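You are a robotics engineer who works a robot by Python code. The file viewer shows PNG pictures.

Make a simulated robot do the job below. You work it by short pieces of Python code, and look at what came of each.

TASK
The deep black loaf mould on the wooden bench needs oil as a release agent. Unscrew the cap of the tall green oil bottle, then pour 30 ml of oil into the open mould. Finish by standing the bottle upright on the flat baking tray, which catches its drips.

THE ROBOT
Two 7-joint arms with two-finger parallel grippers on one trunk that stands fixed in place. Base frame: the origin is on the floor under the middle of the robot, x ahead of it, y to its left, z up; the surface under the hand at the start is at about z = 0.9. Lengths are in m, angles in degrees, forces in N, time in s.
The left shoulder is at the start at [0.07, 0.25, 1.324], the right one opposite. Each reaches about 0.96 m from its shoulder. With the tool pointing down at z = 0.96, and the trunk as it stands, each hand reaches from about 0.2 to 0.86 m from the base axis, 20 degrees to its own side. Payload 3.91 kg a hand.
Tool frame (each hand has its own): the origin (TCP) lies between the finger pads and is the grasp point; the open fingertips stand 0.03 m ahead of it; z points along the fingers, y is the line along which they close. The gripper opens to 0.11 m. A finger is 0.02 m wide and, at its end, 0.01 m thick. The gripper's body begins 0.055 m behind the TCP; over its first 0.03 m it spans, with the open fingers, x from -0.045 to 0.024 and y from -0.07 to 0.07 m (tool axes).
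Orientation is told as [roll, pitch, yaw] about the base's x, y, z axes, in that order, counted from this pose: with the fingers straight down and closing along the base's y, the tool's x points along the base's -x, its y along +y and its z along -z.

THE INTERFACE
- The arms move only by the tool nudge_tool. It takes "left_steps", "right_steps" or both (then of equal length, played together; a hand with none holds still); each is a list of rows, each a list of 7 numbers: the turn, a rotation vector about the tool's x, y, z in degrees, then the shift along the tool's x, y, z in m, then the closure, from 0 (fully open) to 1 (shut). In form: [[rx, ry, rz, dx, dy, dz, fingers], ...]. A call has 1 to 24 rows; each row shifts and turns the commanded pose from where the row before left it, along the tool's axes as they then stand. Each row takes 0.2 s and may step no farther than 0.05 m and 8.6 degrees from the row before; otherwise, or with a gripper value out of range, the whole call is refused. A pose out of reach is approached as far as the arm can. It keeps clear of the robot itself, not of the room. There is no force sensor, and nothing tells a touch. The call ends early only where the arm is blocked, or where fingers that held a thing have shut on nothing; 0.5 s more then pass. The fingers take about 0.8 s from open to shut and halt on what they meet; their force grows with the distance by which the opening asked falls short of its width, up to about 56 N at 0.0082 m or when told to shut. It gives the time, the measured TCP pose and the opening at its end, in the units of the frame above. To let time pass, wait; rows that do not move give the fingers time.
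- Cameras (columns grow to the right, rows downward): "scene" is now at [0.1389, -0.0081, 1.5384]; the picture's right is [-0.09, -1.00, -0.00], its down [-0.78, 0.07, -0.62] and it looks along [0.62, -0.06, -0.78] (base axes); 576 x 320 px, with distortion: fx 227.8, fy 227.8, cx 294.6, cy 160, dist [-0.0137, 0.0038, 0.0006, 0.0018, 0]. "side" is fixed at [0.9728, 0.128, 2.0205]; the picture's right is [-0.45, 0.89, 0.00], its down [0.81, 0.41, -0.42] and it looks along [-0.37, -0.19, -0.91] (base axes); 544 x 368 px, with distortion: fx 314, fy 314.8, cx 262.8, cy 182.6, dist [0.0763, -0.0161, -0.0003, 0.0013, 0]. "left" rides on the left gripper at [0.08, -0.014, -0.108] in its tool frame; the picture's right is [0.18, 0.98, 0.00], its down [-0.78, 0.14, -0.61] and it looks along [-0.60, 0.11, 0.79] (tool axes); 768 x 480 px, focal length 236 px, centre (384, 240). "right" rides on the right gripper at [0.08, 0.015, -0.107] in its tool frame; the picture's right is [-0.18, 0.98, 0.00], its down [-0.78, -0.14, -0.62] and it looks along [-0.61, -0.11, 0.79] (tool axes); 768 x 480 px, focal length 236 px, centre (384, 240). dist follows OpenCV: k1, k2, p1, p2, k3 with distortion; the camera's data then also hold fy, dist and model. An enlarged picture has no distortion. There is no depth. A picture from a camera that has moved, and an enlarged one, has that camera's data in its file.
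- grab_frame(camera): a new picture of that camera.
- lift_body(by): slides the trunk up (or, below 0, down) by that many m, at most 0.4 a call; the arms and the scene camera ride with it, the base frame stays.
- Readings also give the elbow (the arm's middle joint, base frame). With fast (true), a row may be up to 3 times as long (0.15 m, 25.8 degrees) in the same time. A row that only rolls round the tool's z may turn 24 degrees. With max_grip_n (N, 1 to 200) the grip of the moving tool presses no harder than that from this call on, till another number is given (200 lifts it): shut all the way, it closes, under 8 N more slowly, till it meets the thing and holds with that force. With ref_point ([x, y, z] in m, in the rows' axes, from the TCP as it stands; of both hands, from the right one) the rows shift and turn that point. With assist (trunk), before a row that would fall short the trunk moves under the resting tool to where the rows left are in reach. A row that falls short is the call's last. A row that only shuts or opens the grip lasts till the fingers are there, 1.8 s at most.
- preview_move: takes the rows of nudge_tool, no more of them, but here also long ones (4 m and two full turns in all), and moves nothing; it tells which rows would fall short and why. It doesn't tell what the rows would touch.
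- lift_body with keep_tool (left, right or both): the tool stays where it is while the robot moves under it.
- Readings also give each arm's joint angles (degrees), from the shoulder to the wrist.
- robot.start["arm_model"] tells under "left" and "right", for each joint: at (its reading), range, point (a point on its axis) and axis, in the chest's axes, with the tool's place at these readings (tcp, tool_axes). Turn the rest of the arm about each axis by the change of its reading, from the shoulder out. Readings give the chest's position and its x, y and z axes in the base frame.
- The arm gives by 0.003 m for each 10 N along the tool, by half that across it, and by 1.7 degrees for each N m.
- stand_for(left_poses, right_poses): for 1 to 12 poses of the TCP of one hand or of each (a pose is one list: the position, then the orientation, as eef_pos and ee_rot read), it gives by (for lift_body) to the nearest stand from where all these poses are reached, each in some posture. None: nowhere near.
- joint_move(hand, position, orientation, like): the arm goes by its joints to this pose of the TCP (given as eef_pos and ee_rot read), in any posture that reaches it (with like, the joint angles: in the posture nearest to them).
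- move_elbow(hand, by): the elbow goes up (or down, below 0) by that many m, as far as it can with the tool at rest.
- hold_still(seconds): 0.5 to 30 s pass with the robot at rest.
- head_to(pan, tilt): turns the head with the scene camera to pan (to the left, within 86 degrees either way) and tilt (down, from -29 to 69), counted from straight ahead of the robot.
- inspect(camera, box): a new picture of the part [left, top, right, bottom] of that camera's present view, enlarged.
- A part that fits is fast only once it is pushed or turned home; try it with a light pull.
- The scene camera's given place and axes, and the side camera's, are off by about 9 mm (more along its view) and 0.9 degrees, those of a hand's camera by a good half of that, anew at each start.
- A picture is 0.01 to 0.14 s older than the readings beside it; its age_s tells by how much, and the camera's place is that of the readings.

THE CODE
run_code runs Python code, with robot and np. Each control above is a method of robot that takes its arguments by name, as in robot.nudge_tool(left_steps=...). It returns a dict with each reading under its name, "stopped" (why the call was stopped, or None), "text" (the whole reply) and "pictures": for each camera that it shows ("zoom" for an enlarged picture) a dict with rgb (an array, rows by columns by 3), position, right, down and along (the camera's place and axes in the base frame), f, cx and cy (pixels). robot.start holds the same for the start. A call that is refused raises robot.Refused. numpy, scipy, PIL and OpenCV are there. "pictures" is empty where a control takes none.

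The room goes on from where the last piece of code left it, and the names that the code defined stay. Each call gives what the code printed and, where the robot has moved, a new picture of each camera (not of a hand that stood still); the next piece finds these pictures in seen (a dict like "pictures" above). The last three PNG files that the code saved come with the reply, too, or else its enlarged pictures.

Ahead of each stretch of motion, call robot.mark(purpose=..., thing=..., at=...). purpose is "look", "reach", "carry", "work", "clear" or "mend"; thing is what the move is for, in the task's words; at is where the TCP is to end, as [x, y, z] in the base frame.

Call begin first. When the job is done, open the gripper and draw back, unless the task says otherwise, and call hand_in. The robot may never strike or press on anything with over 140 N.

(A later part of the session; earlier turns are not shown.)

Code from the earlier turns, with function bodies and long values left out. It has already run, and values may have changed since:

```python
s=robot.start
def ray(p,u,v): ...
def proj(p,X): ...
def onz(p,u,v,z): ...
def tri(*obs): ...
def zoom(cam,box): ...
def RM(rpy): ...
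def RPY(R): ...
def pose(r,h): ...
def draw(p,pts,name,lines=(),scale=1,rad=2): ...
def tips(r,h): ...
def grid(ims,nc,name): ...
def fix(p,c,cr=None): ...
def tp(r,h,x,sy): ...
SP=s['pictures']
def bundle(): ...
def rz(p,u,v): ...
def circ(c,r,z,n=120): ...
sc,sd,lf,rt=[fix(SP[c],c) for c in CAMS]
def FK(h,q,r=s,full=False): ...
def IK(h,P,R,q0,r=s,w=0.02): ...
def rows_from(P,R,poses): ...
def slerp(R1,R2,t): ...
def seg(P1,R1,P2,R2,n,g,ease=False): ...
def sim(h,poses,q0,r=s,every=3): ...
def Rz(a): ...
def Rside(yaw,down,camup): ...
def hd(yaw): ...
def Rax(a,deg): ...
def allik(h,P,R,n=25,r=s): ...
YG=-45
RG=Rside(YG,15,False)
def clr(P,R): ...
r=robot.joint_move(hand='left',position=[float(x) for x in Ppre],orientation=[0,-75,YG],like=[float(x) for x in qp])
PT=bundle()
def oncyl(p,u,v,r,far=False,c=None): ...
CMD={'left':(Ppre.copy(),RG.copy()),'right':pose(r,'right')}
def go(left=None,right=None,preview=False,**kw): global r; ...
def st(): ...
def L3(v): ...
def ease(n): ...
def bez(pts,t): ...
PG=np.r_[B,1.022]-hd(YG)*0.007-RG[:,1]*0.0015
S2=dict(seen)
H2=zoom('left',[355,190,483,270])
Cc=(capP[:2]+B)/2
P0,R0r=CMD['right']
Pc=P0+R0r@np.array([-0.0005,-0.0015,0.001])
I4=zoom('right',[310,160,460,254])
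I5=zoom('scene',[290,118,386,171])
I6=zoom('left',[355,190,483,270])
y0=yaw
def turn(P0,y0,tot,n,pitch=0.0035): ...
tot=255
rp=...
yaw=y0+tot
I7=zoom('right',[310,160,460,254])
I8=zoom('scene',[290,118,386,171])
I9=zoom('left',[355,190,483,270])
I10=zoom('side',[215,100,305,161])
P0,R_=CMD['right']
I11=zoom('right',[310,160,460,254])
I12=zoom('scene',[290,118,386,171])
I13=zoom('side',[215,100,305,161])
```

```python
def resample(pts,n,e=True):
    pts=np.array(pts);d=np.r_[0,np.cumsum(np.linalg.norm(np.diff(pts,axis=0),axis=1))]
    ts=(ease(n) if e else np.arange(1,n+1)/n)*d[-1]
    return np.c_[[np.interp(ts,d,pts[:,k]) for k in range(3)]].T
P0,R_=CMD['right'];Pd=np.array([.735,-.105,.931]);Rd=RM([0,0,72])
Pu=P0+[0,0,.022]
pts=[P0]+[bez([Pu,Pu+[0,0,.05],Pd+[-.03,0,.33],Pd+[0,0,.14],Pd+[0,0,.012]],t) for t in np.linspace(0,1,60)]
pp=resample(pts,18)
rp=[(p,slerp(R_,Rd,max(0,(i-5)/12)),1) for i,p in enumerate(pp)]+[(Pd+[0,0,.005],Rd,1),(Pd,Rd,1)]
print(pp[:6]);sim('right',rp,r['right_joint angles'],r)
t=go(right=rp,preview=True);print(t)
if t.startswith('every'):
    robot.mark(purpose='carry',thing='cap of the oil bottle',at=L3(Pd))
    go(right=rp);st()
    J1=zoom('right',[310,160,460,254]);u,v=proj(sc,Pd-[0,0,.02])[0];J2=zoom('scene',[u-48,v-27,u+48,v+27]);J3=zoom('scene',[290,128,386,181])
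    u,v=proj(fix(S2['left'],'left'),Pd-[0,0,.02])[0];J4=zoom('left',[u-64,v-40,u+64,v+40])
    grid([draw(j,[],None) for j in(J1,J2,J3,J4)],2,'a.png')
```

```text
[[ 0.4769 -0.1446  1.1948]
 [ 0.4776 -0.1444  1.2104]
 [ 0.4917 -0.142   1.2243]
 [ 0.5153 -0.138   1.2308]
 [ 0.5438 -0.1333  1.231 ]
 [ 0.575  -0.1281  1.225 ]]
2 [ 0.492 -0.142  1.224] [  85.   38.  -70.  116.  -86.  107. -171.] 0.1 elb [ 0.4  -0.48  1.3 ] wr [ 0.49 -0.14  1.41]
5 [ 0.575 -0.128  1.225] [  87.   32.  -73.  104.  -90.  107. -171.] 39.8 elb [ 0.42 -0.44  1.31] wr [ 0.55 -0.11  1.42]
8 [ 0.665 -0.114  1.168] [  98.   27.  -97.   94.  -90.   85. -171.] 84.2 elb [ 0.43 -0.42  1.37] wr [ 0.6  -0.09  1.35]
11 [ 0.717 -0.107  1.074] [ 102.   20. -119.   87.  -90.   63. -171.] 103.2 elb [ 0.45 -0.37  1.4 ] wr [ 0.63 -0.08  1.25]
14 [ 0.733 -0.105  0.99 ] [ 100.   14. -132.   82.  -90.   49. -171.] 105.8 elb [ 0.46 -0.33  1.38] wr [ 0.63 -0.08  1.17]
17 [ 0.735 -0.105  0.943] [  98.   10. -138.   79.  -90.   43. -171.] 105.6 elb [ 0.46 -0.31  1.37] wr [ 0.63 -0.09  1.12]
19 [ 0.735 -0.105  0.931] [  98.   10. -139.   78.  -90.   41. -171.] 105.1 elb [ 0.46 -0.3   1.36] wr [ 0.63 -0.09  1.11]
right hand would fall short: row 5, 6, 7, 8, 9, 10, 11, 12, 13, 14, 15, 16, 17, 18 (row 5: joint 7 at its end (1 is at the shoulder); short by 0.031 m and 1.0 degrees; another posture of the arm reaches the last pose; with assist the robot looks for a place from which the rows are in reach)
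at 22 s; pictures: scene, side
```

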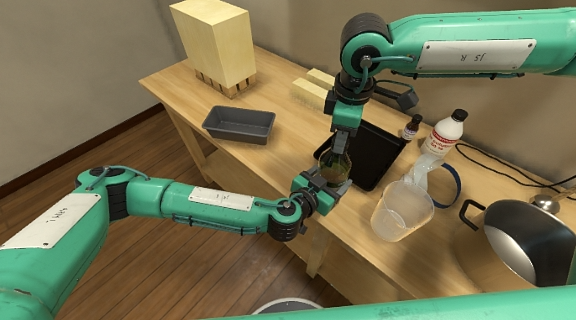

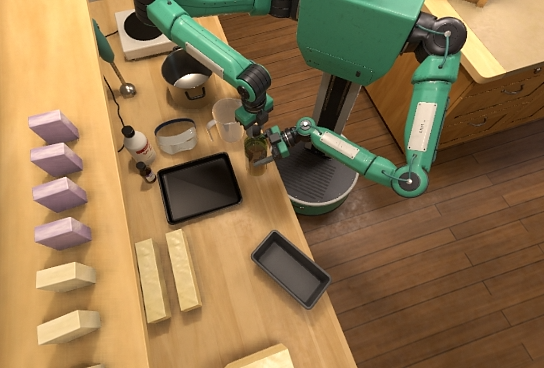

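```python
Rd=RM([0,0,28])
rp=[(p,slerp(R_,Rd,np.clip((i-1)/9,0,1)),1) for i,p in enumerate(pp)]+[(Pd+[0,0,.005],Rd,1),(Pd,Rd,1)]
qd=sim('right',rp,r['right_joint angles'],r)
t=go(right=rp,preview=True);print(t)
if t.startswith('every'):
    robot.mark(purpose='carry',thing='cap of the oil bottle',at=L3(Pd))
    go(right=rp);st()
    J1=zoom('right',[310,160,460,254]);u,v=proj(sc,Pd-[0,0,.02])[0];J2=zoom('scene',[u-48,v-27,u+48,v+27]);J3=zoom('scene',[290,128,386,181])
    u,v=proj(fix(S2['left'],'left'),Pd-[0,0,.02])[0];J4=zoom('left',[u-64,v-40,u+64,v+40])
    grid([draw(j,[],None) for j in(J1,J2,J3,J4)],2,'a.png')
```

```text
2 [ 0.492 -0.142  1.224] [ 100.   40.  -88.  116.  -79.   95. -168.] 0.0 elb [ 0.38 -0.49  1.38] wr [ 0.49 -0.14  1.41]
5 [ 0.575 -0.128  1.225] [ 100.   34.  -90.  100.  -81.   94. -164.] 0.0 elb [ 0.41 -0.46  1.38] wr [ 0.57 -0.13  1.42]
8 [ 0.665 -0.114  1.168] [  95.   26.  -93.   81.  -85.   90. -162.] 0.0 elb [ 0.44 -0.41  1.36] wr [ 0.66 -0.11  1.36]
11 [ 0.717 -0.107  1.074] [  88.   19.  -96.   66.  -89.   83. -161.] 0.0 elb [ 0.45 -0.36  1.31] wr [ 0.72 -0.11  1.26]
14 [ 0.733 -0.105  0.99 ] [  81.   15.  -98.   57.  -92.   77. -165.] 0.0 elb [ 0.46 -0.34  1.26] wr [ 0.73 -0.11  1.18]
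17 [ 0.735 -0.105  0.943] [  78.   13.  -99.   53.  -93.   74. -167.] 0.0 elb [ 0.45 -0.32  1.24] wr [ 0.73 -0.1   1.13]
19 [ 0.735 -0.105  0.931] [  77.   13.  -99.   52.  -93.   73. -168.] 0.0 elb [ 0.45 -0.32  1.23] wr [ 0.73 -0.1   1.12]
every row is in reach
t 25.8 chest [0.0046, -0.0008, 1.3234]
left [ 0.4696 -0.14    1.0223] [-0.8, -75.0, -44.0] w 0.0803 err [-0.0002  0.0013  0.0003] [-0.15  0.15  0.23] 
   q [58.9, 17.3, -102.2, 114.9, -21.8, -57.5, 86.9] elb [0.3981, 0.3495, 1.1218]
right [ 0.7328 -0.1051  0.9344] [-0.1, 0.1, 28.2] w 0.0363 err [-0.0022 -0.0001  0.0034] [-0.14  0.04  0.2 ] 
   q [81.4, 13.1, -108.0, 54.8, -85.7, 68.8, -165.9] elb [0.461, -0.3211, 1.2593]
at 26 s; pictures: scene, right, side, a.png
```

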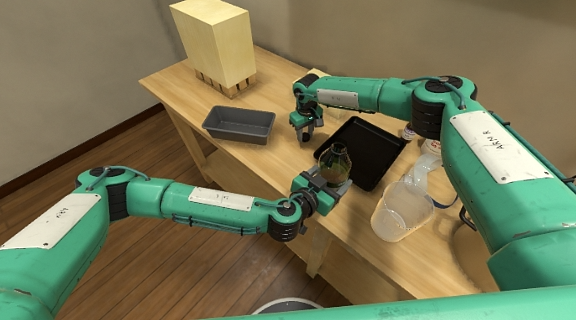

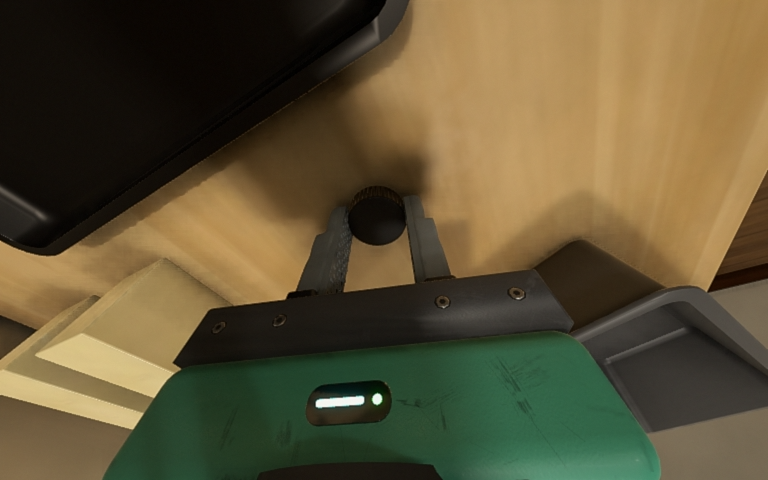

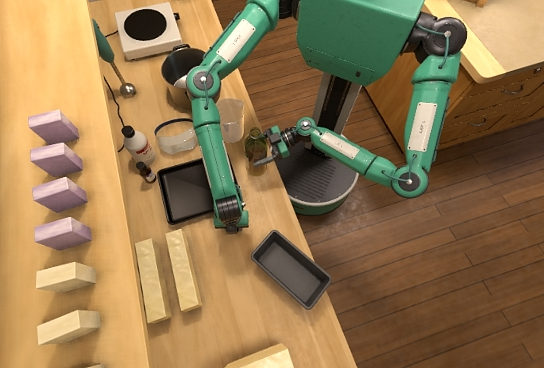

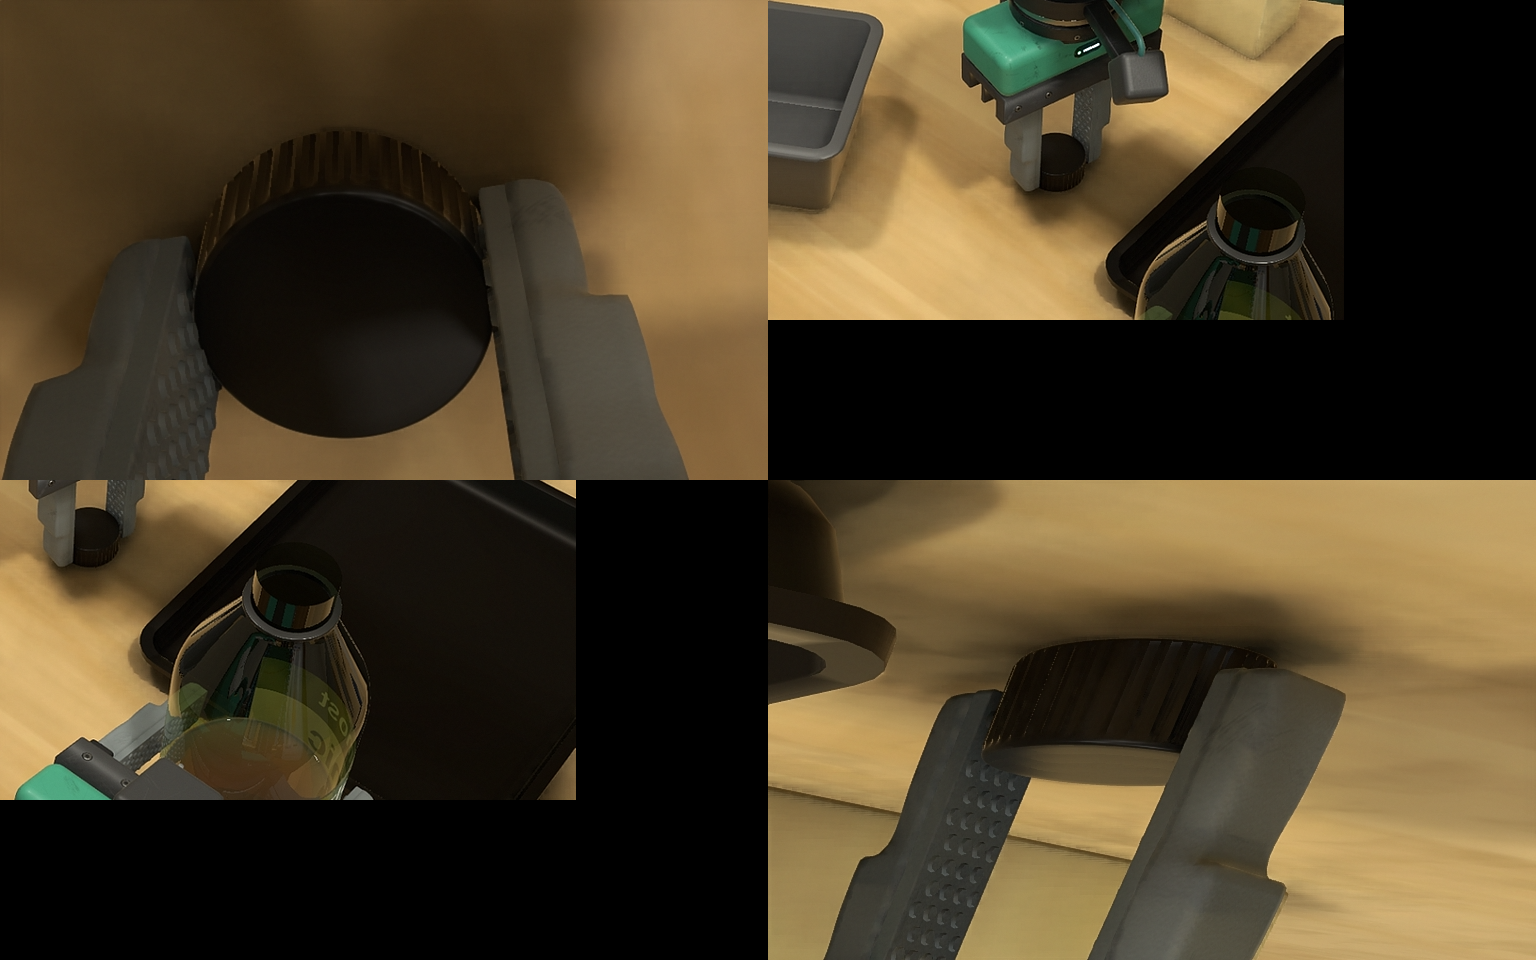

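```python
r3=r
K0=robot.grab_frame(camera='left')['pictures']['left'];K1=zoom('left',[355,190,483,270])
ZB=0.901
# bottle frame in left tool frame (commanded grasp pose)
Rb0=Rz(YG);Ob0=np.r_[(PG+hd(YG)*0.0068)[:2],ZB]
Rtb=RG.T@Rb0;Otb=RG.T@(Ob0-PG)
prof_h=np.array([.002,.186,.192,.198,.207,.2215,.2368,.2585]);prof_r=np.array([.0407,.0405,.0398,.0378,.0324,.0244,.0162,.0160])-.0007
hs=np.arange(.002,.2585,.0002);rs=np.interp(hs,prof_h,prof_r)
def vol(th,c):
    # liquid where h cos + y sin <= c
    t=np.radians(th);y=np.clip((c-hs*np.cos(t))/max(np.sin(t),1e-6)/rs,-1,1)
    return float(np.sum(rs**2*(np.arccos(-y)+y*np.sqrt(1-y*y)))*.0002*1e6)
def clip_(th): t=np.radians(th);return .2585*np.cos(t)-.0153*np.sin(t)
V0=vol(0.01,1.0113-ZB);print('V0',V0,'full',vol(.01,.3))
for th in np.arange(78,89): print(th,round(vol(th,clip_(th))))
M=(PT['mA']+PT['mB']+PT['mC']+PT['mD'])/4;T=(PT['T1']+PT['T2']+PT['T3']+PT['T4'])/4
mu=(PT['mB']+PT['mC']-PT['mA']-PT['mD']);mu[2]=0;mu/=np.linalg.norm(mu);mv=np.array([mu[1],-mu[0],0]);print(M,mu,T)
YP=-15;LIPb=np.array([0,-.016,.2585]);LIP=np.r_[(M+mu*.025)[:2],1.042]
def tool_from_b(Ob,Rb): R=Rb@Rtb.T;return Ob-R@Otb,R
def pourpose(th,dz=0):
    Rb=Rz(YP)@Rax([1,0,0],th);return tool_from_b(LIP+[0,0,dz]-Rb@LIPb,Rb)
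BP=np.vstack([circ((0,0),np.interp(h,prof_h,prof_r)+.0007,h,24) for h in np.linspace(0,.2585,27)])@Rtb.T+Otb
def boxp(x,y,z,n=6): return np.array([[a,b,c] for a in np.linspace(*x,n) for b in np.linspace(*y,n) for c in np.linspace(*z,n)])
HB=np.vstack([boxp((-.012,.012),(-.06,.06),(-.055,.03)),boxp((-.026,.026),(-.072,.072),(-.085,-.055)),boxp((-.035,.035),(-.072,.072),(-.125,-.085)),boxp((.07,.112),(-.04,.01),(-.135,-.09)),boxp((-.05,.05),(-.05,.05),(-.24,-.125))])
def mclr(P,R):
    o=[]
    for X in(BP,HB):
        X=P+X@R.T;d=np.c_[np.abs((X-M)@mu)-.126,np.abs((X-M)@mv)-.066,X[:,2]-.973];o.append(np.linalg.norm(np.maximum(d,0),axis=1).min())
    return np.round(o,3)
for th in(70,75,78,80,83,86): print(th,pourpose(th)[0],mclr(*pourpose(th)))
# right viewing pose
def camof(h,P,R):
    p=fix(SP[h],h);P0,R0_=pose(s,h);Q=R@R0_.T;q=dict(p)
    q['position']=P+Q@(p['position']-P0)
    for k in('right','down','along'): q[k]=Q@p[k]
    return q
Pv=np.array([.735,-.085,1.125]);Rv=Rax(hd(-8),40)@RM([0,0,28])
cv=camof('right',Pv,Rv);print(cv['position'])
for n in('mA','mB','mC','mD','mCf'): print(n,proj(cv,PT[n]))
Pp,Rp=pourpose(84)
print('lip',proj(cv,LIP),proj(cv,np.r_[LIP[:2],.903]))
cv['rgb']=SP['right']['rgb']
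draw(cv,[PT[n] for n in('mA','mB','mC','mD','mCf')]+[LIP,np.r_[LIP[:2],.903]],'a.png',[Pp+BP@Rp.T],scale=1.5)
```

```text
V0 543.277342152504 full 1081.1013116848148
78 783
79 746
80 706
81 665
82 622
83 578
84 533
85 489
86 444
87 399
88 356
[0.7755 0.1312 0.9709] [0.2562 0.9666 0.    ] [ 0.6496 -0.2963  0.9216]
70 [0.8102 0.2872 1.01  ] [0.006 0.   ]
75 [0.8108 0.2894 1.0219] [0.017 0.   ]
78 [0.811  0.2902 1.0291] [0.022 0.   ]
80 [0.8111 0.2906 1.0339] [0.026 0.   ]
83 [0.8112 0.2908 1.0411] [0.032 0.   ]
86 [0.8111 0.2907 1.0484] [0.038 0.006]
[ 0.6472 -0.1673  1.1851]
mA [[391.9083  90.0528]]
mB [[466.7065 146.6082]]
mC [[430.8356 194.884 ]]
mD [[347.3005 176.0524]]
mCf [[410.4024 170.973 ]]
lip [[456.7663 188.1322]] [[399.8935 141.1351]]
at 26 s; pictures: a.png
```

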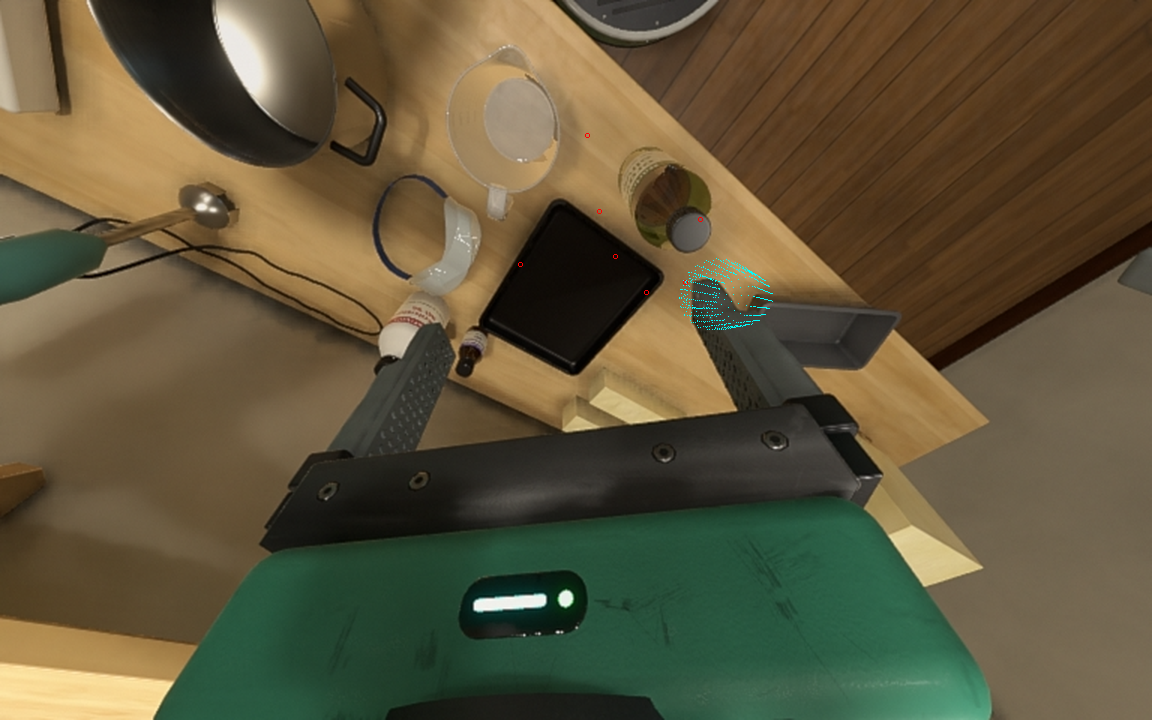

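```python
for YP in(-15,-5,0):
  for off,z in((.025,1.045),(.04,1.04),(.04,1.05)):
    LIP=np.r_[(M+mu*off)[:2],z];print(YP,off,z,[mclr(*pourpose(th)) for th in(80,84,86)])
YP=-4;LIP=np.r_[(M+mu*.035)[:2],1.04]
Pv=np.array([.735,-.065,1.135]);Rv=Rax(hd(-2),50)@RM([0,0,30])
cv=camof('right',Pv,Rv);print(cv['position']);cv['rgb']=SP['right']['rgb']
Pp,Rp=pourpose(84)
draw(cv,[PT[n] for n in('mA','mB','mC','mD','mCf')]+[LIP,np.r_[LIP[:2],.903]],'a.png',[Pp+BP@Rp.T],scale=1.5)
draw(sc,[LIP,np.r_[LIP[:2],.903]],'b.png',[Pp+BP@Rp.T,Pp+HB@Rp.T,Pv+HB@Rv.T],scale=2.5)
P0,R_=CMD['right']
rp=[(bez([P0,P0+[0,0,.12],Pv],t),slerp(R_,Rv,np.clip((t-.15)/.85,0,1)),0) for t in ease(12)]
sim('right',rp,r['right_joint angles'],r);print(go(right=rp,preview=True))
```

```text
-15 0.025 1.045 [array([0.029, 0.   ]), array([0.037, 0.005]), array([0.04 , 0.009])]
-15 0.04 1.04 [array([0.027, 0.   ]), array([0.033, 0.003]), array([0.036, 0.007])]
-15 0.04 1.05 [array([0.036, 0.005]), array([0.043, 0.012]), array([0.046, 0.015])]
-5 0.025 1.045 [array([0.029, 0.001]), array([0.036, 0.006]), array([0.04, 0.01])]
-5 0.04 1.04 [array([0.026, 0.001]), array([0.033, 0.002]), array([0.036, 0.005])]
-5 0.04 1.05 [array([0.036, 0.005]), array([0.043, 0.011]), array([0.046, 0.015])]
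0 0.025 1.045 [array([0.028, 0.008]), array([0.036, 0.011]), array([0.04 , 0.013])]
0 0.04 1.04 [array([0.026, 0.008]), array([0.033, 0.009]), array([0.036, 0.01 ])]
0 0.04 1.05 [array([0.036, 0.009]), array([0.043, 0.014]), array([0.046, 0.017])]
[ 0.654  -0.1615  1.182 ]
2 [ 0.735 -0.104  0.972] [  84.   14. -106.   56.  -84.   71. -167.] 0.0 elb [ 0.46 -0.33  1.28] wr [ 0.73 -0.11  1.16]
5 [ 0.735 -0.095  1.042] [  76.   23.  -80.   64.  -88.   74. -171.] 0.2 elb [ 0.44 -0.39  1.24] wr [ 0.73 -0.16  1.22]
8 [ 0.735 -0.078  1.104] [  66.   23.  -56.   70.  -90.   77. -171.] 14.7 elb [ 0.42 -0.39  1.18] wr [ 0.72 -0.19  1.26]
11 [ 0.735 -0.065  1.135] [  61.   21.  -45.   72.  -90.   78. -171.] 21.7 elb [ 0.41 -0.38  1.16] wr [ 0.71 -0.2   1.27]
right hand would fall short: row 8, 9, 10, 11, 12 (row 8: joint 7 at its end (1 is at the shoulder); short by 0.015 m and 4.0 degrees; another posture of the arm reaches the last pose; with assist the robot looks for a place from which the rows are in reach)
at 26 s; pictures: scene, side, a.png, b.png
```

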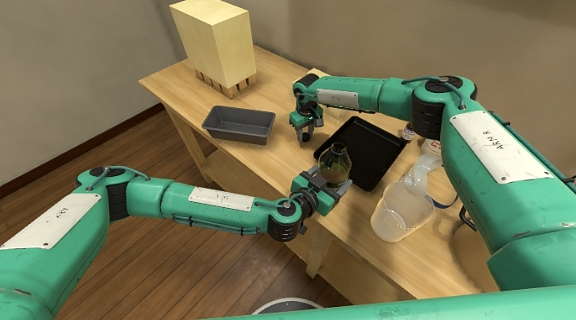

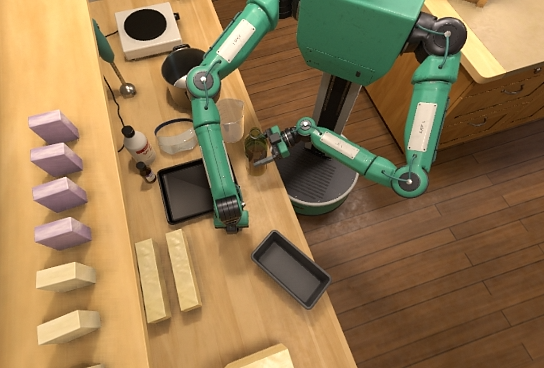

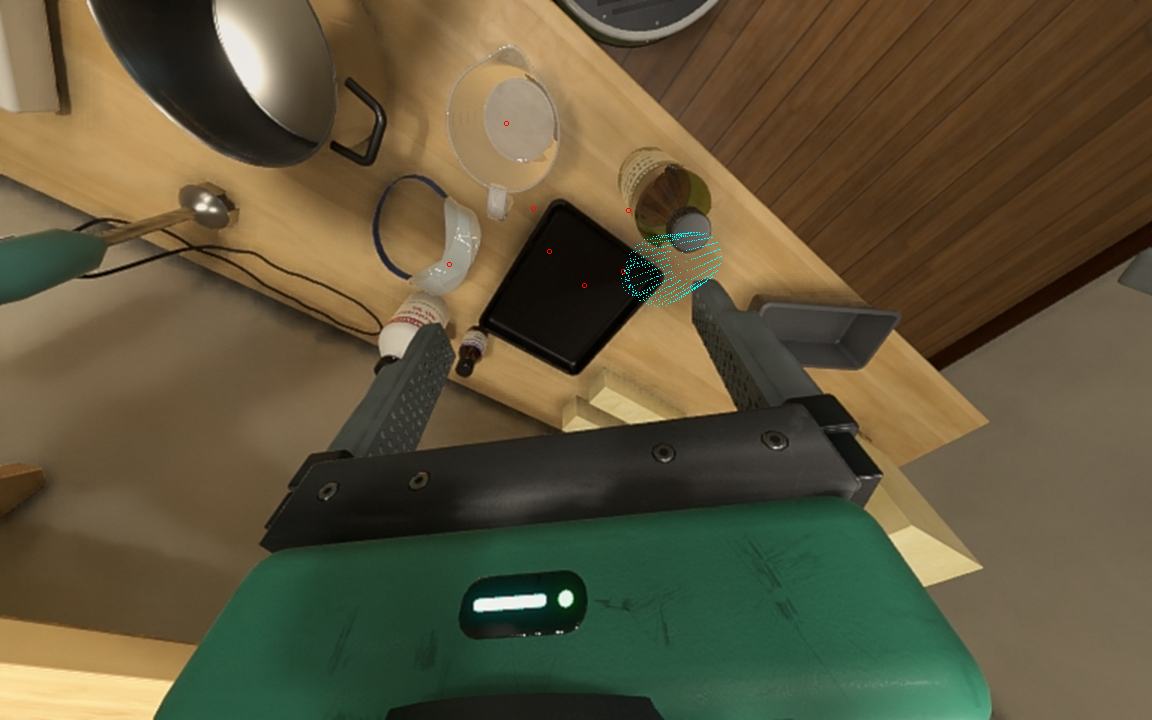

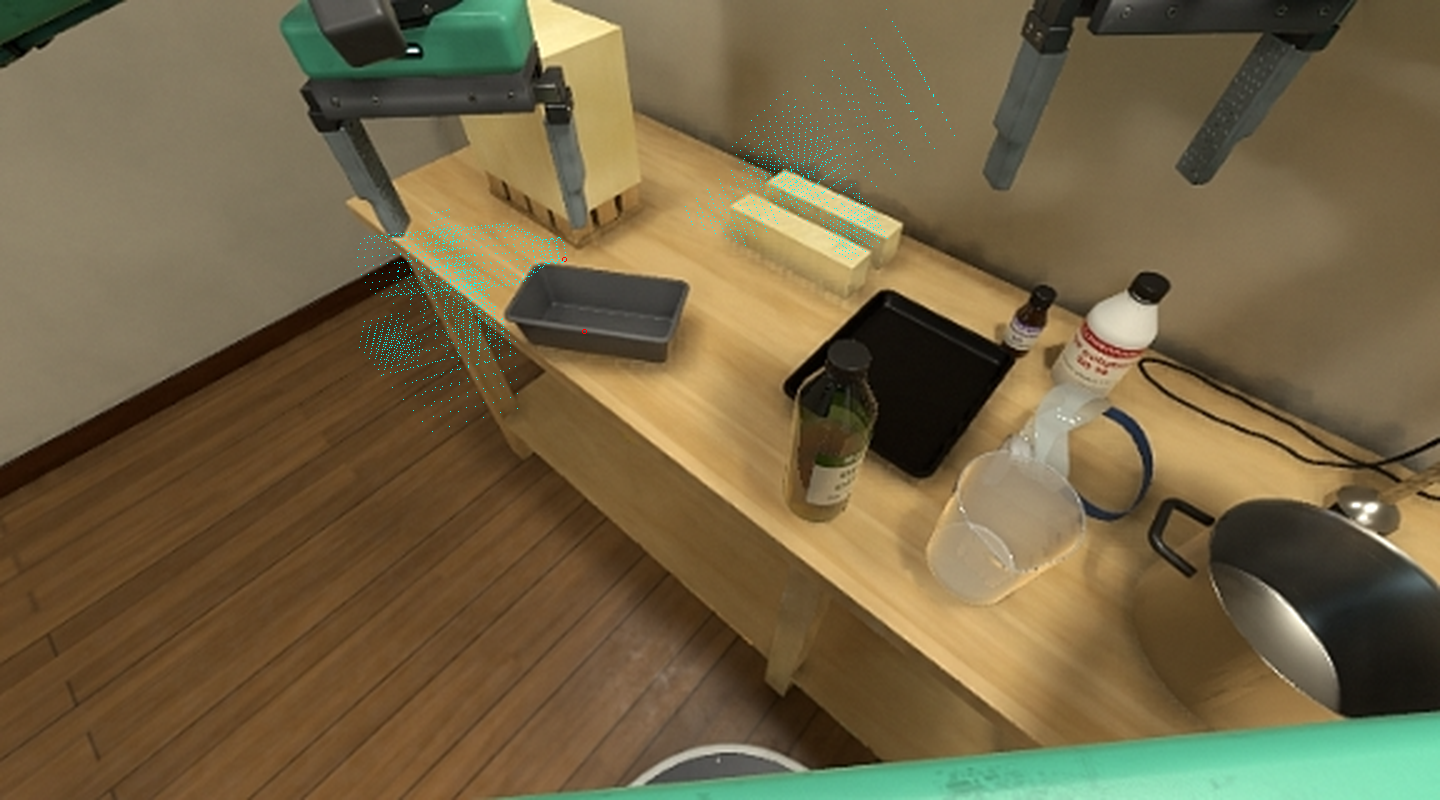

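```python
YP=0;LIP=np.r_[(M+mu*.035)[:2],1.045]
Pv=np.array([.745,-.07,1.14]);Rv=Rax(hd(-4),53)@RM([0,0,10])
cv=camof('right',Pv,Rv);print(cv['position'],proj(cv,[PT[n] for n in('mA','mB','mC','mD','mCf')]+[LIP]))
P0,R_=CMD['right']
rp=[(P0,R_,0.45)]+[(bez([P0,P0+[0,0,.14],Pv],t),slerp(R_,Rv,np.clip((t-.1)/.9,0,1)),max(0,.45-.1*i)) for i,t in enumerate(ease(11))]
sim('right',rp,r['right_joint angles'],r);t=go(right=rp,preview=True);print(t)
if t.startswith('every'):
    robot.mark(purpose='clear',thing='cap of the oil bottle',at=L3(Pv))
    go(right=rp);st()
```

```text
[ 0.6568 -0.1504  1.202 ] [[310.2081  83.5018]
 [414.5284 110.6108]
 [401.4769 171.8839]
 [307.7087 186.0887]
 [372.8472 157.8426]
 [424.1816 153.5798]]
2 [ 0.735 -0.105  0.961] [  83.   13. -107.   55.  -84.   71. -166.] 0.0 elb [ 0.46 -0.32  1.27] wr [ 0.74 -0.11  1.15]
5 [ 0.737 -0.098  1.04 ] [  84.   22.  -97.   61.  -74.   68. -167.] 0.0 elb [ 0.45 -0.38  1.28] wr [ 0.74 -0.16  1.22]
8 [ 0.741 -0.083  1.109] [  82.   27.  -86.   64.  -62.   63. -167.] 0.0 elb [ 0.43 -0.42  1.27] wr [ 0.74 -0.21  1.25]
11 [ 0.745 -0.07   1.14 ] [  79.   29.  -80.   66.  -56.   59. -167.] 0.0 elb [ 0.42 -0.42  1.26] wr [ 0.73 -0.22  1.25]
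every row is in reach
t 28.8 chest [0.0059, 0.0004, 1.3233]
left [ 0.4698 -0.1401  1.0223] [-0.7, -74.8, -44.1] w 0.0803 err [-0.      0.0012  0.0003] [0.01 0.27 0.22] 
   q [59.0, 17.4, -102.2, 115.0, -21.6, -57.4, 86.8] elb [0.3981, 0.3495, 1.1218]
right [ 0.7424 -0.0703  1.1412] [52.2, -11.0, 4.6] w 0.11 err [-0.0026 -0.0003  0.0012] [0.02 0.14 0.07] 
   q [78.9, 29.5, -79.7, 67.8, -56.0, 58.6, -165.7] elb [0.4206, -0.4312, 1.2594]
at 29 s; pictures: scene, right, side
```

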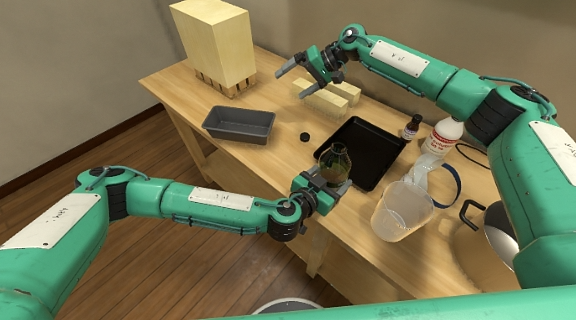

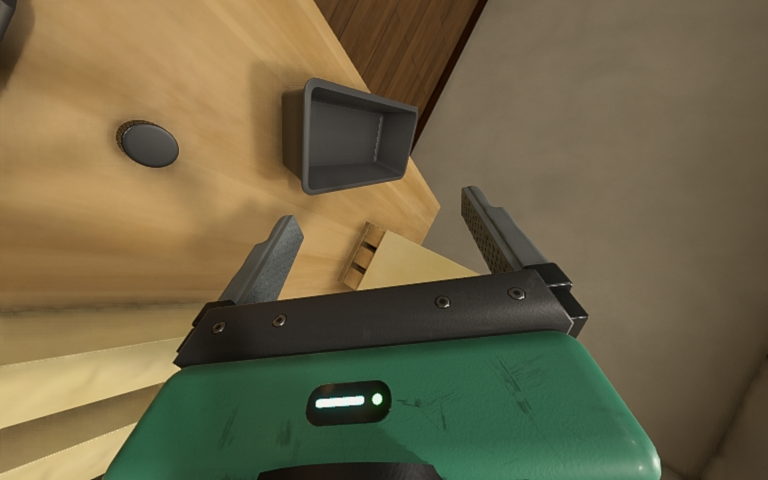

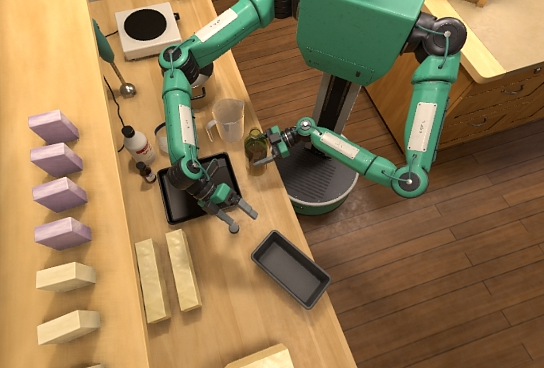

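```python
r4=r
K2=robot.grab_frame(camera='left')['pictures']['left'];K3=zoom('left',[355,190,483,270]);K4=zoom('left',[340,20,468,100])
BR=[305,96,433,176];BS=[192,95,288,148];BD=[244,232,335,293]
E1=zoom('right',BR);E2=zoom('scene',BS);E3=zoom('side',BD);E4=zoom('side',[244,252,335,313])
draw(fix(E1,'right'),[PT[n] for n in('mA','mB','mC','mD','mCf')]+[LIP,np.r_[LIP[:2],.903]],'a.png',scale=2)
P0,R_=CMD['left'];Pe,Re=pourpose(79,.005)
N=34;lp=[]
def sm(x): x=np.clip(x,0,1);return x*x*(3-2*x)
ctrl=[P0,P0+[0,0,.10],np.array([.55,.08,1.19]),np.array([.79,.29,1.15]),Pe+[0,0,.07],Pe+[0,0,.03],Pe]
for i in range(N):
    t=(i+1)/N;tt=0.35*t+0.65*sm(t)
    th=79*sm((t-.25)/.75);yw=YG+(YP-YG)*sm((t-.05)/.6)
    lp.append((bez(ctrl,tt),Rz(yw)@Rax([1,0,0],th)@Rtb.T,1))
RH=Pv+HB@Rv.T
rows=rows_from(P0,R_,lp)
for i,(P,R,g) in enumerate(lp):
    X=P+np.vstack([BP,HB])@R.T;lipw=P+R@(Otb+Rtb@LIPb)
    print(i,np.round(P,3),'tilt',round(np.degrees(np.arccos((R@Rtb)[2,2])),1),'lip',np.round(lipw,3),mclr(P,R),'rh',round(np.min(np.linalg.norm(X[::3,None]-RH[None,::2],axis=2)),3),'minz',round(X[:,2].min(),3),'step',round(np.linalg.norm(rows[i][:3]),1),round(np.linalg.norm(rows[i][3:6]),3))
sim('left',lp,r['left_joint angles'],r);print(go(left=lp[1::2],preview=True))
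```

```text
0 [ 0.47  -0.141  1.029] tilt 0.0 lip [ 0.464 -0.157  1.167] [0.227 0.21 ] rh 0.136 minz 0.908 step 0.0 0.007
1 [ 0.471 -0.139  1.038] tilt 0.0 lip [ 0.464 -0.155  1.175] [0.225 0.209] rh 0.133 minz 0.917 step 0.0 0.009
2 [ 0.472 -0.135  1.048] tilt 0.0 lip [ 0.466 -0.151  1.185] [0.221 0.208] rh 0.128 minz 0.927 step 0.5 0.011
3 [ 0.475 -0.128  1.059] tilt 0.0 lip [ 0.469 -0.144  1.197] [0.214 0.204] rh 0.122 minz 0.938 step 1.1 0.013
4 [ 0.48  -0.118  1.071] tilt 0.0 lip [ 0.475 -0.134  1.208] [0.204 0.199] rh 0.116 minz 0.95 step 1.6 0.016
5 [ 0.487 -0.104  1.083] tilt 0.0 lip [ 0.482 -0.121  1.22 ] [0.19  0.191] rh 0.111 minz 0.962 step 2.0 0.02
6 [ 0.497 -0.086  1.095] tilt 0.0 lip [ 0.492 -0.103  1.232] [0.172 0.181] rh 0.104 minz 0.974 step 2.4 0.023
7 [ 0.509 -0.065  1.106] tilt 0.0 lip [ 0.505 -0.082  1.243] [0.15  0.171] rh 0.101 minz 0.985 step 2.7 0.027
8 [ 0.524 -0.04   1.116] tilt 0.1 lip [ 0.521 -0.057  1.254] [0.127 0.163] rh 0.108 minz 0.995 step 2.9 0.031
9 [ 0.541 -0.012  1.125] tilt 0.8 lip [ 0.538 -0.031  1.262] [0.102 0.159] rh 0.118 minz 1.003 step 3.2 0.034
10 [0.561 0.018 1.132] tilt 2.1 lip [ 0.558 -0.004  1.269] [0.08  0.161] rh 0.121 minz 1.01 step 3.5 0.037
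11 [0.582 0.05  1.137] tilt 4.1 lip [0.579 0.023 1.273] [0.068 0.163] rh 0.111 minz 1.014 step 3.8 0.039
12 [0.605 0.082 1.141] tilt 6.5 lip [0.602 0.05  1.276] [0.061 0.157] rh 0.11 minz 1.016 step 4.1 0.04
13 [0.629 0.113 1.142] tilt 9.4 lip [0.625 0.075 1.275] [0.054 0.148] rh 0.117 minz 1.016 step 4.4 0.039
14 [0.652 0.144 1.142] tilt 12.8 lip [0.648 0.097 1.272] [0.049 0.14 ] rh 0.133 minz 1.015 step 4.6 0.038
15 [0.674 0.172 1.14 ] tilt 16.5 lip [0.672 0.118 1.267] [0.043 0.132] rh 0.146 minz 1.012 step 4.7 0.036
16 [0.694 0.198 1.136] tilt 20.5 lip [0.694 0.135 1.259] [0.037 0.124] rh 0.162 minz 1.008 step 4.8 0.033
17 [0.713 0.221 1.131] tilt 24.7 lip [0.714 0.149 1.249] [0.032 0.115] rh 0.178 minz 1.004 step 4.8 0.03
18 [0.729 0.241 1.125] tilt 29.2 lip [0.732 0.159 1.237] [0.027 0.106] rh 0.191 minz 1.0 step 4.8 0.026
19 [0.742 0.257 1.118] tilt 33.7 lip [0.747 0.167 1.224] [0.03  0.096] rh 0.195 minz 0.995 step 4.8 0.022
20 [0.753 0.27  1.111] tilt 38.3 lip [0.759 0.172 1.209] [0.047 0.086] rh 0.198 minz 0.991 step 4.7 0.018
21 [0.761 0.28  1.103] tilt 43.0 lip [0.768 0.175 1.193] [0.059 0.075] rh 0.2 minz 0.987 step 4.7 0.015
22 [0.767 0.288 1.096] tilt 47.6 lip [0.774 0.176 1.177] [0.066 0.066] rh 0.201 minz 0.984 step 4.6 0.012
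23 [0.772 0.294 1.088] tilt 52.1 lip [0.778 0.175 1.16 ] [0.069 0.058] rh 0.202 minz 0.982 step 4.5 0.01
24 [0.774 0.297 1.081] tilt 56.4 lip [0.781 0.174 1.144] [0.069 0.05 ] rh 0.203 minz 0.98 step 4.3 0.009
25 [0.776 0.3   1.074] tilt 60.6 lip [0.783 0.172 1.128] [0.067 0.043] rh 0.205 minz 0.979 step 4.1 0.007
26 [0.777 0.301 1.068] tilt 64.4 lip [0.784 0.17  1.113] [0.063 0.038] rh 0.207 minz 0.979 step 3.9 0.007
27 [0.777 0.302 1.062] tilt 67.9 lip [0.784 0.169 1.099] [0.058 0.032] rh 0.21 minz 0.979 step 3.5 0.006
28 [0.778 0.303 1.057] tilt 71.1 lip [0.784 0.167 1.086] [0.052 0.027] rh 0.212 minz 0.979 step 3.1 0.005
29 [0.778 0.303 1.052] tilt 73.8 lip [0.784 0.166 1.075] [0.047 0.021] rh 0.214 minz 0.979 step 2.7 0.005
30 [0.778 0.303 1.048] tilt 76.0 lip [0.784 0.166 1.066] [0.043 0.016] rh 0.216 minz 0.975 step 2.2 0.004
31 [0.778 0.303 1.044] tilt 77.6 lip [0.784 0.165 1.058] [0.039 0.012] rh 0.218 minz 0.972 step 1.6 0.003
32 [0.778 0.303 1.042] tilt 78.6 lip [0.784 0.165 1.053] [0.035 0.009] rh 0.22 minz 0.969 step 1.0 0.003
33 [0.778 0.303 1.039] tilt 79.0 lip [0.784 0.165 1.05 ] [0.033 0.008] rh 0.221 minz 0.967 step 0.4 0.002
2 [ 0.472 -0.135  1.048] [  61.   18. -101.  117.  -18.  -59.   86.] 0.0 elb [0.41 0.36 1.13] wr [ 0.34 -0.01  1.1 ]
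5 [ 0.487 -0.104  1.083] [ 64.  21. -99. 122. -14. -63.  85.] 0.0 elb [0.41 0.38 1.15] wr [0.35 0.01 1.13]
8 [ 0.524 -0.04   1.116] [ 67.  29. -95. 126. -10. -67.  85.] 0.0 elb [0.4  0.43 1.18] wr [0.37 0.06 1.17]
11 [0.582 0.05  1.137] [ 71.  38. -93. 125.  -6. -67.  83.] 0.0 elb [0.38 0.48 1.22] wr [0.41 0.12 1.19]
14 [0.652 0.144 1.142] [ 75.  45. -94. 119.  -4. -65.  79.] 0.0 elb [0.36 0.52 1.25] wr [0.47 0.17 1.19]
17 [0.713 0.221 1.131] [ 77.  47. -97. 109.  -4. -63.  72.] 0.0 elb [0.35 0.53 1.26] wr [0.53 0.22 1.18]
20 [0.753 0.27  1.111] [  79.   46. -101.  100.   -7.  -63.   64.] 0.0 elb [0.36 0.52 1.26] wr [0.57 0.24 1.15]
23 [0.772 0.294 1.088] [  79.   44. -105.   94.  -11.  -63.   57.] 0.0 elb [0.37 0.51 1.26] wr [0.59 0.25 1.12]
26 [0.777 0.301 1.068] [  79.   42. -109.   90.  -15.  -65.   51.] 0.0 elb [0.37 0.5  1.26] wr [0.59 0.26 1.09]
29 [0.778 0.303 1.052] [  79.   40. -112.   88.  -17.  -67.   46.] 0.0 elb [0.38 0.49 1.25] wr [0.59 0.26 1.07]
32 [0.778 0.303 1.042] [  78.   39. -114.   86.  -19.  -69.   44.] 0.0 elb [0.39 0.49 1.25] wr [0.59 0.25 1.05]
33 [0.778 0.303 1.039] [  78.   39. -114.   86.  -19.  -69.   44.] 0.0 elb [0.39 0.49 1.25] wr [0.59 0.25 1.05]
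every row is in reach
at 29 s; pictures: scene, side, a.png
```

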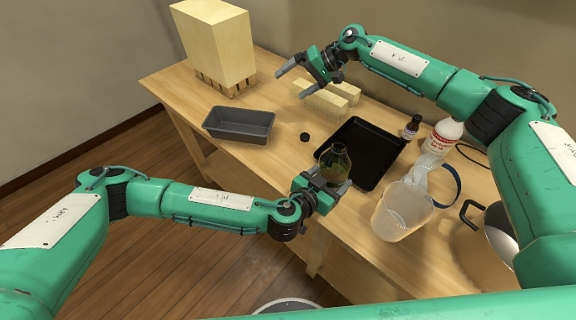

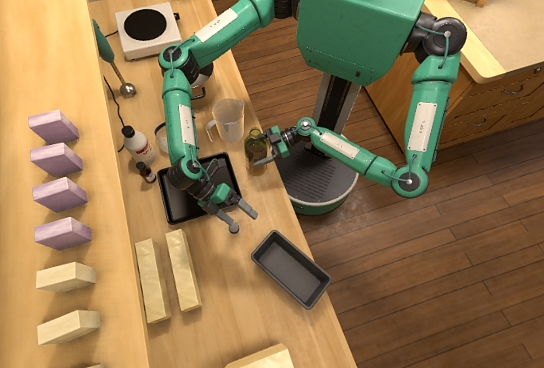

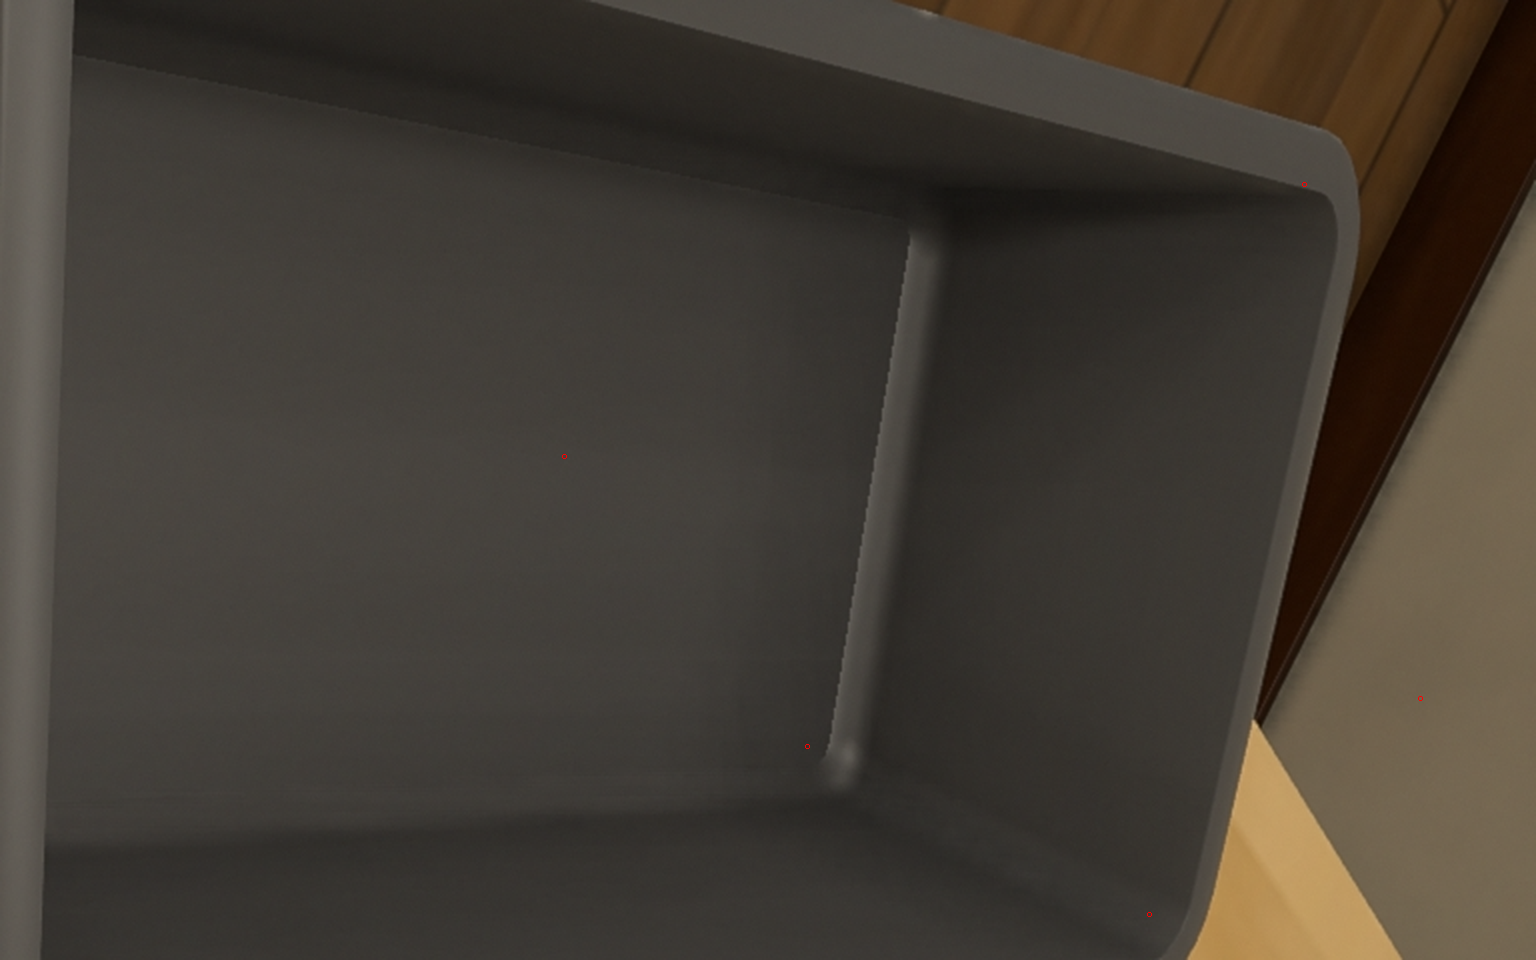

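```python
robot.mark(purpose='carry',thing='tall green oil bottle',at=L3(lp[23][0]))
half=((lp[22][0]+2*lp[23][0])/3,slerp(lp[22][1],lp[23][1],2/3),1)
go(left=lp[:22]+[((lp[21][0]*.15+lp[22][0]*.85),slerp(lp[21][1],lp[22][1],.85),1),((lp[22][0]*.7+lp[23][0]*.3),slerp(lp[22][1],lp[23][1],.3),1)]);st()
def bottle_lines(P,R):
    L=[circ((0,0),rr,h)@Rtb.T+Otb for rr,h in((.016,.2585),(.0186,.2405),(.0407,.002))]
    return [P+l@R.T for l in L]
def zoom_at(cam,X,w=None,p=None):
    p=fix(p if p is not None else robot.grab_frame(camera=cam)['pictures'][cam],cam);H,W=p['rgb'].shape[:2]
    w=w or W/6;h=w*H/W;u,v=proj(p,X)[0];u=np.clip(u,w/2,W-w/2);v=np.clip(v,h/2,H-h/2)
    return zoom(cam,[u-w/2,v-h/2,u+w/2,v+h/2])
P,R=pose(r,'left');lipw=P+R@(Otb+Rtb@LIPb)
grid([draw(fix(zoom_at(c,(P+lipw)/2 if c!='right' else lipw,w),c),[lipw],None,bottle_lines(P,R)) for c,w in(('right',160),('scene',160),('side',180))],2,'a.png')
```

```text
t 34.1 chest [0.006, 0.0003, 1.3235]
left [0.7681 0.291  1.0929] [77.2, -39.7, -70.3] w 0.0803 err [-0.0005  0.0013 -0.0007] [-0.32 -0.04  0.08] 
   q [79.7, 45.0, -105.0, 96.1, -9.9, -63.8, 59.5] elb [0.361, 0.5185, 1.2667]
right [ 0.7427 -0.0684  1.1413] [52.1, -11.0, 4.6] w 0.11 err [-0.0023  0.0016  0.0013] [-0.08  0.13  0.05] 
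   q [79.8, 29.8, -81.3, 68.2, -54.7, 57.9, -166.0] elb [0.4247, -0.4315, 1.2609]
at 34 s; pictures: scene, left, side, a.png
```

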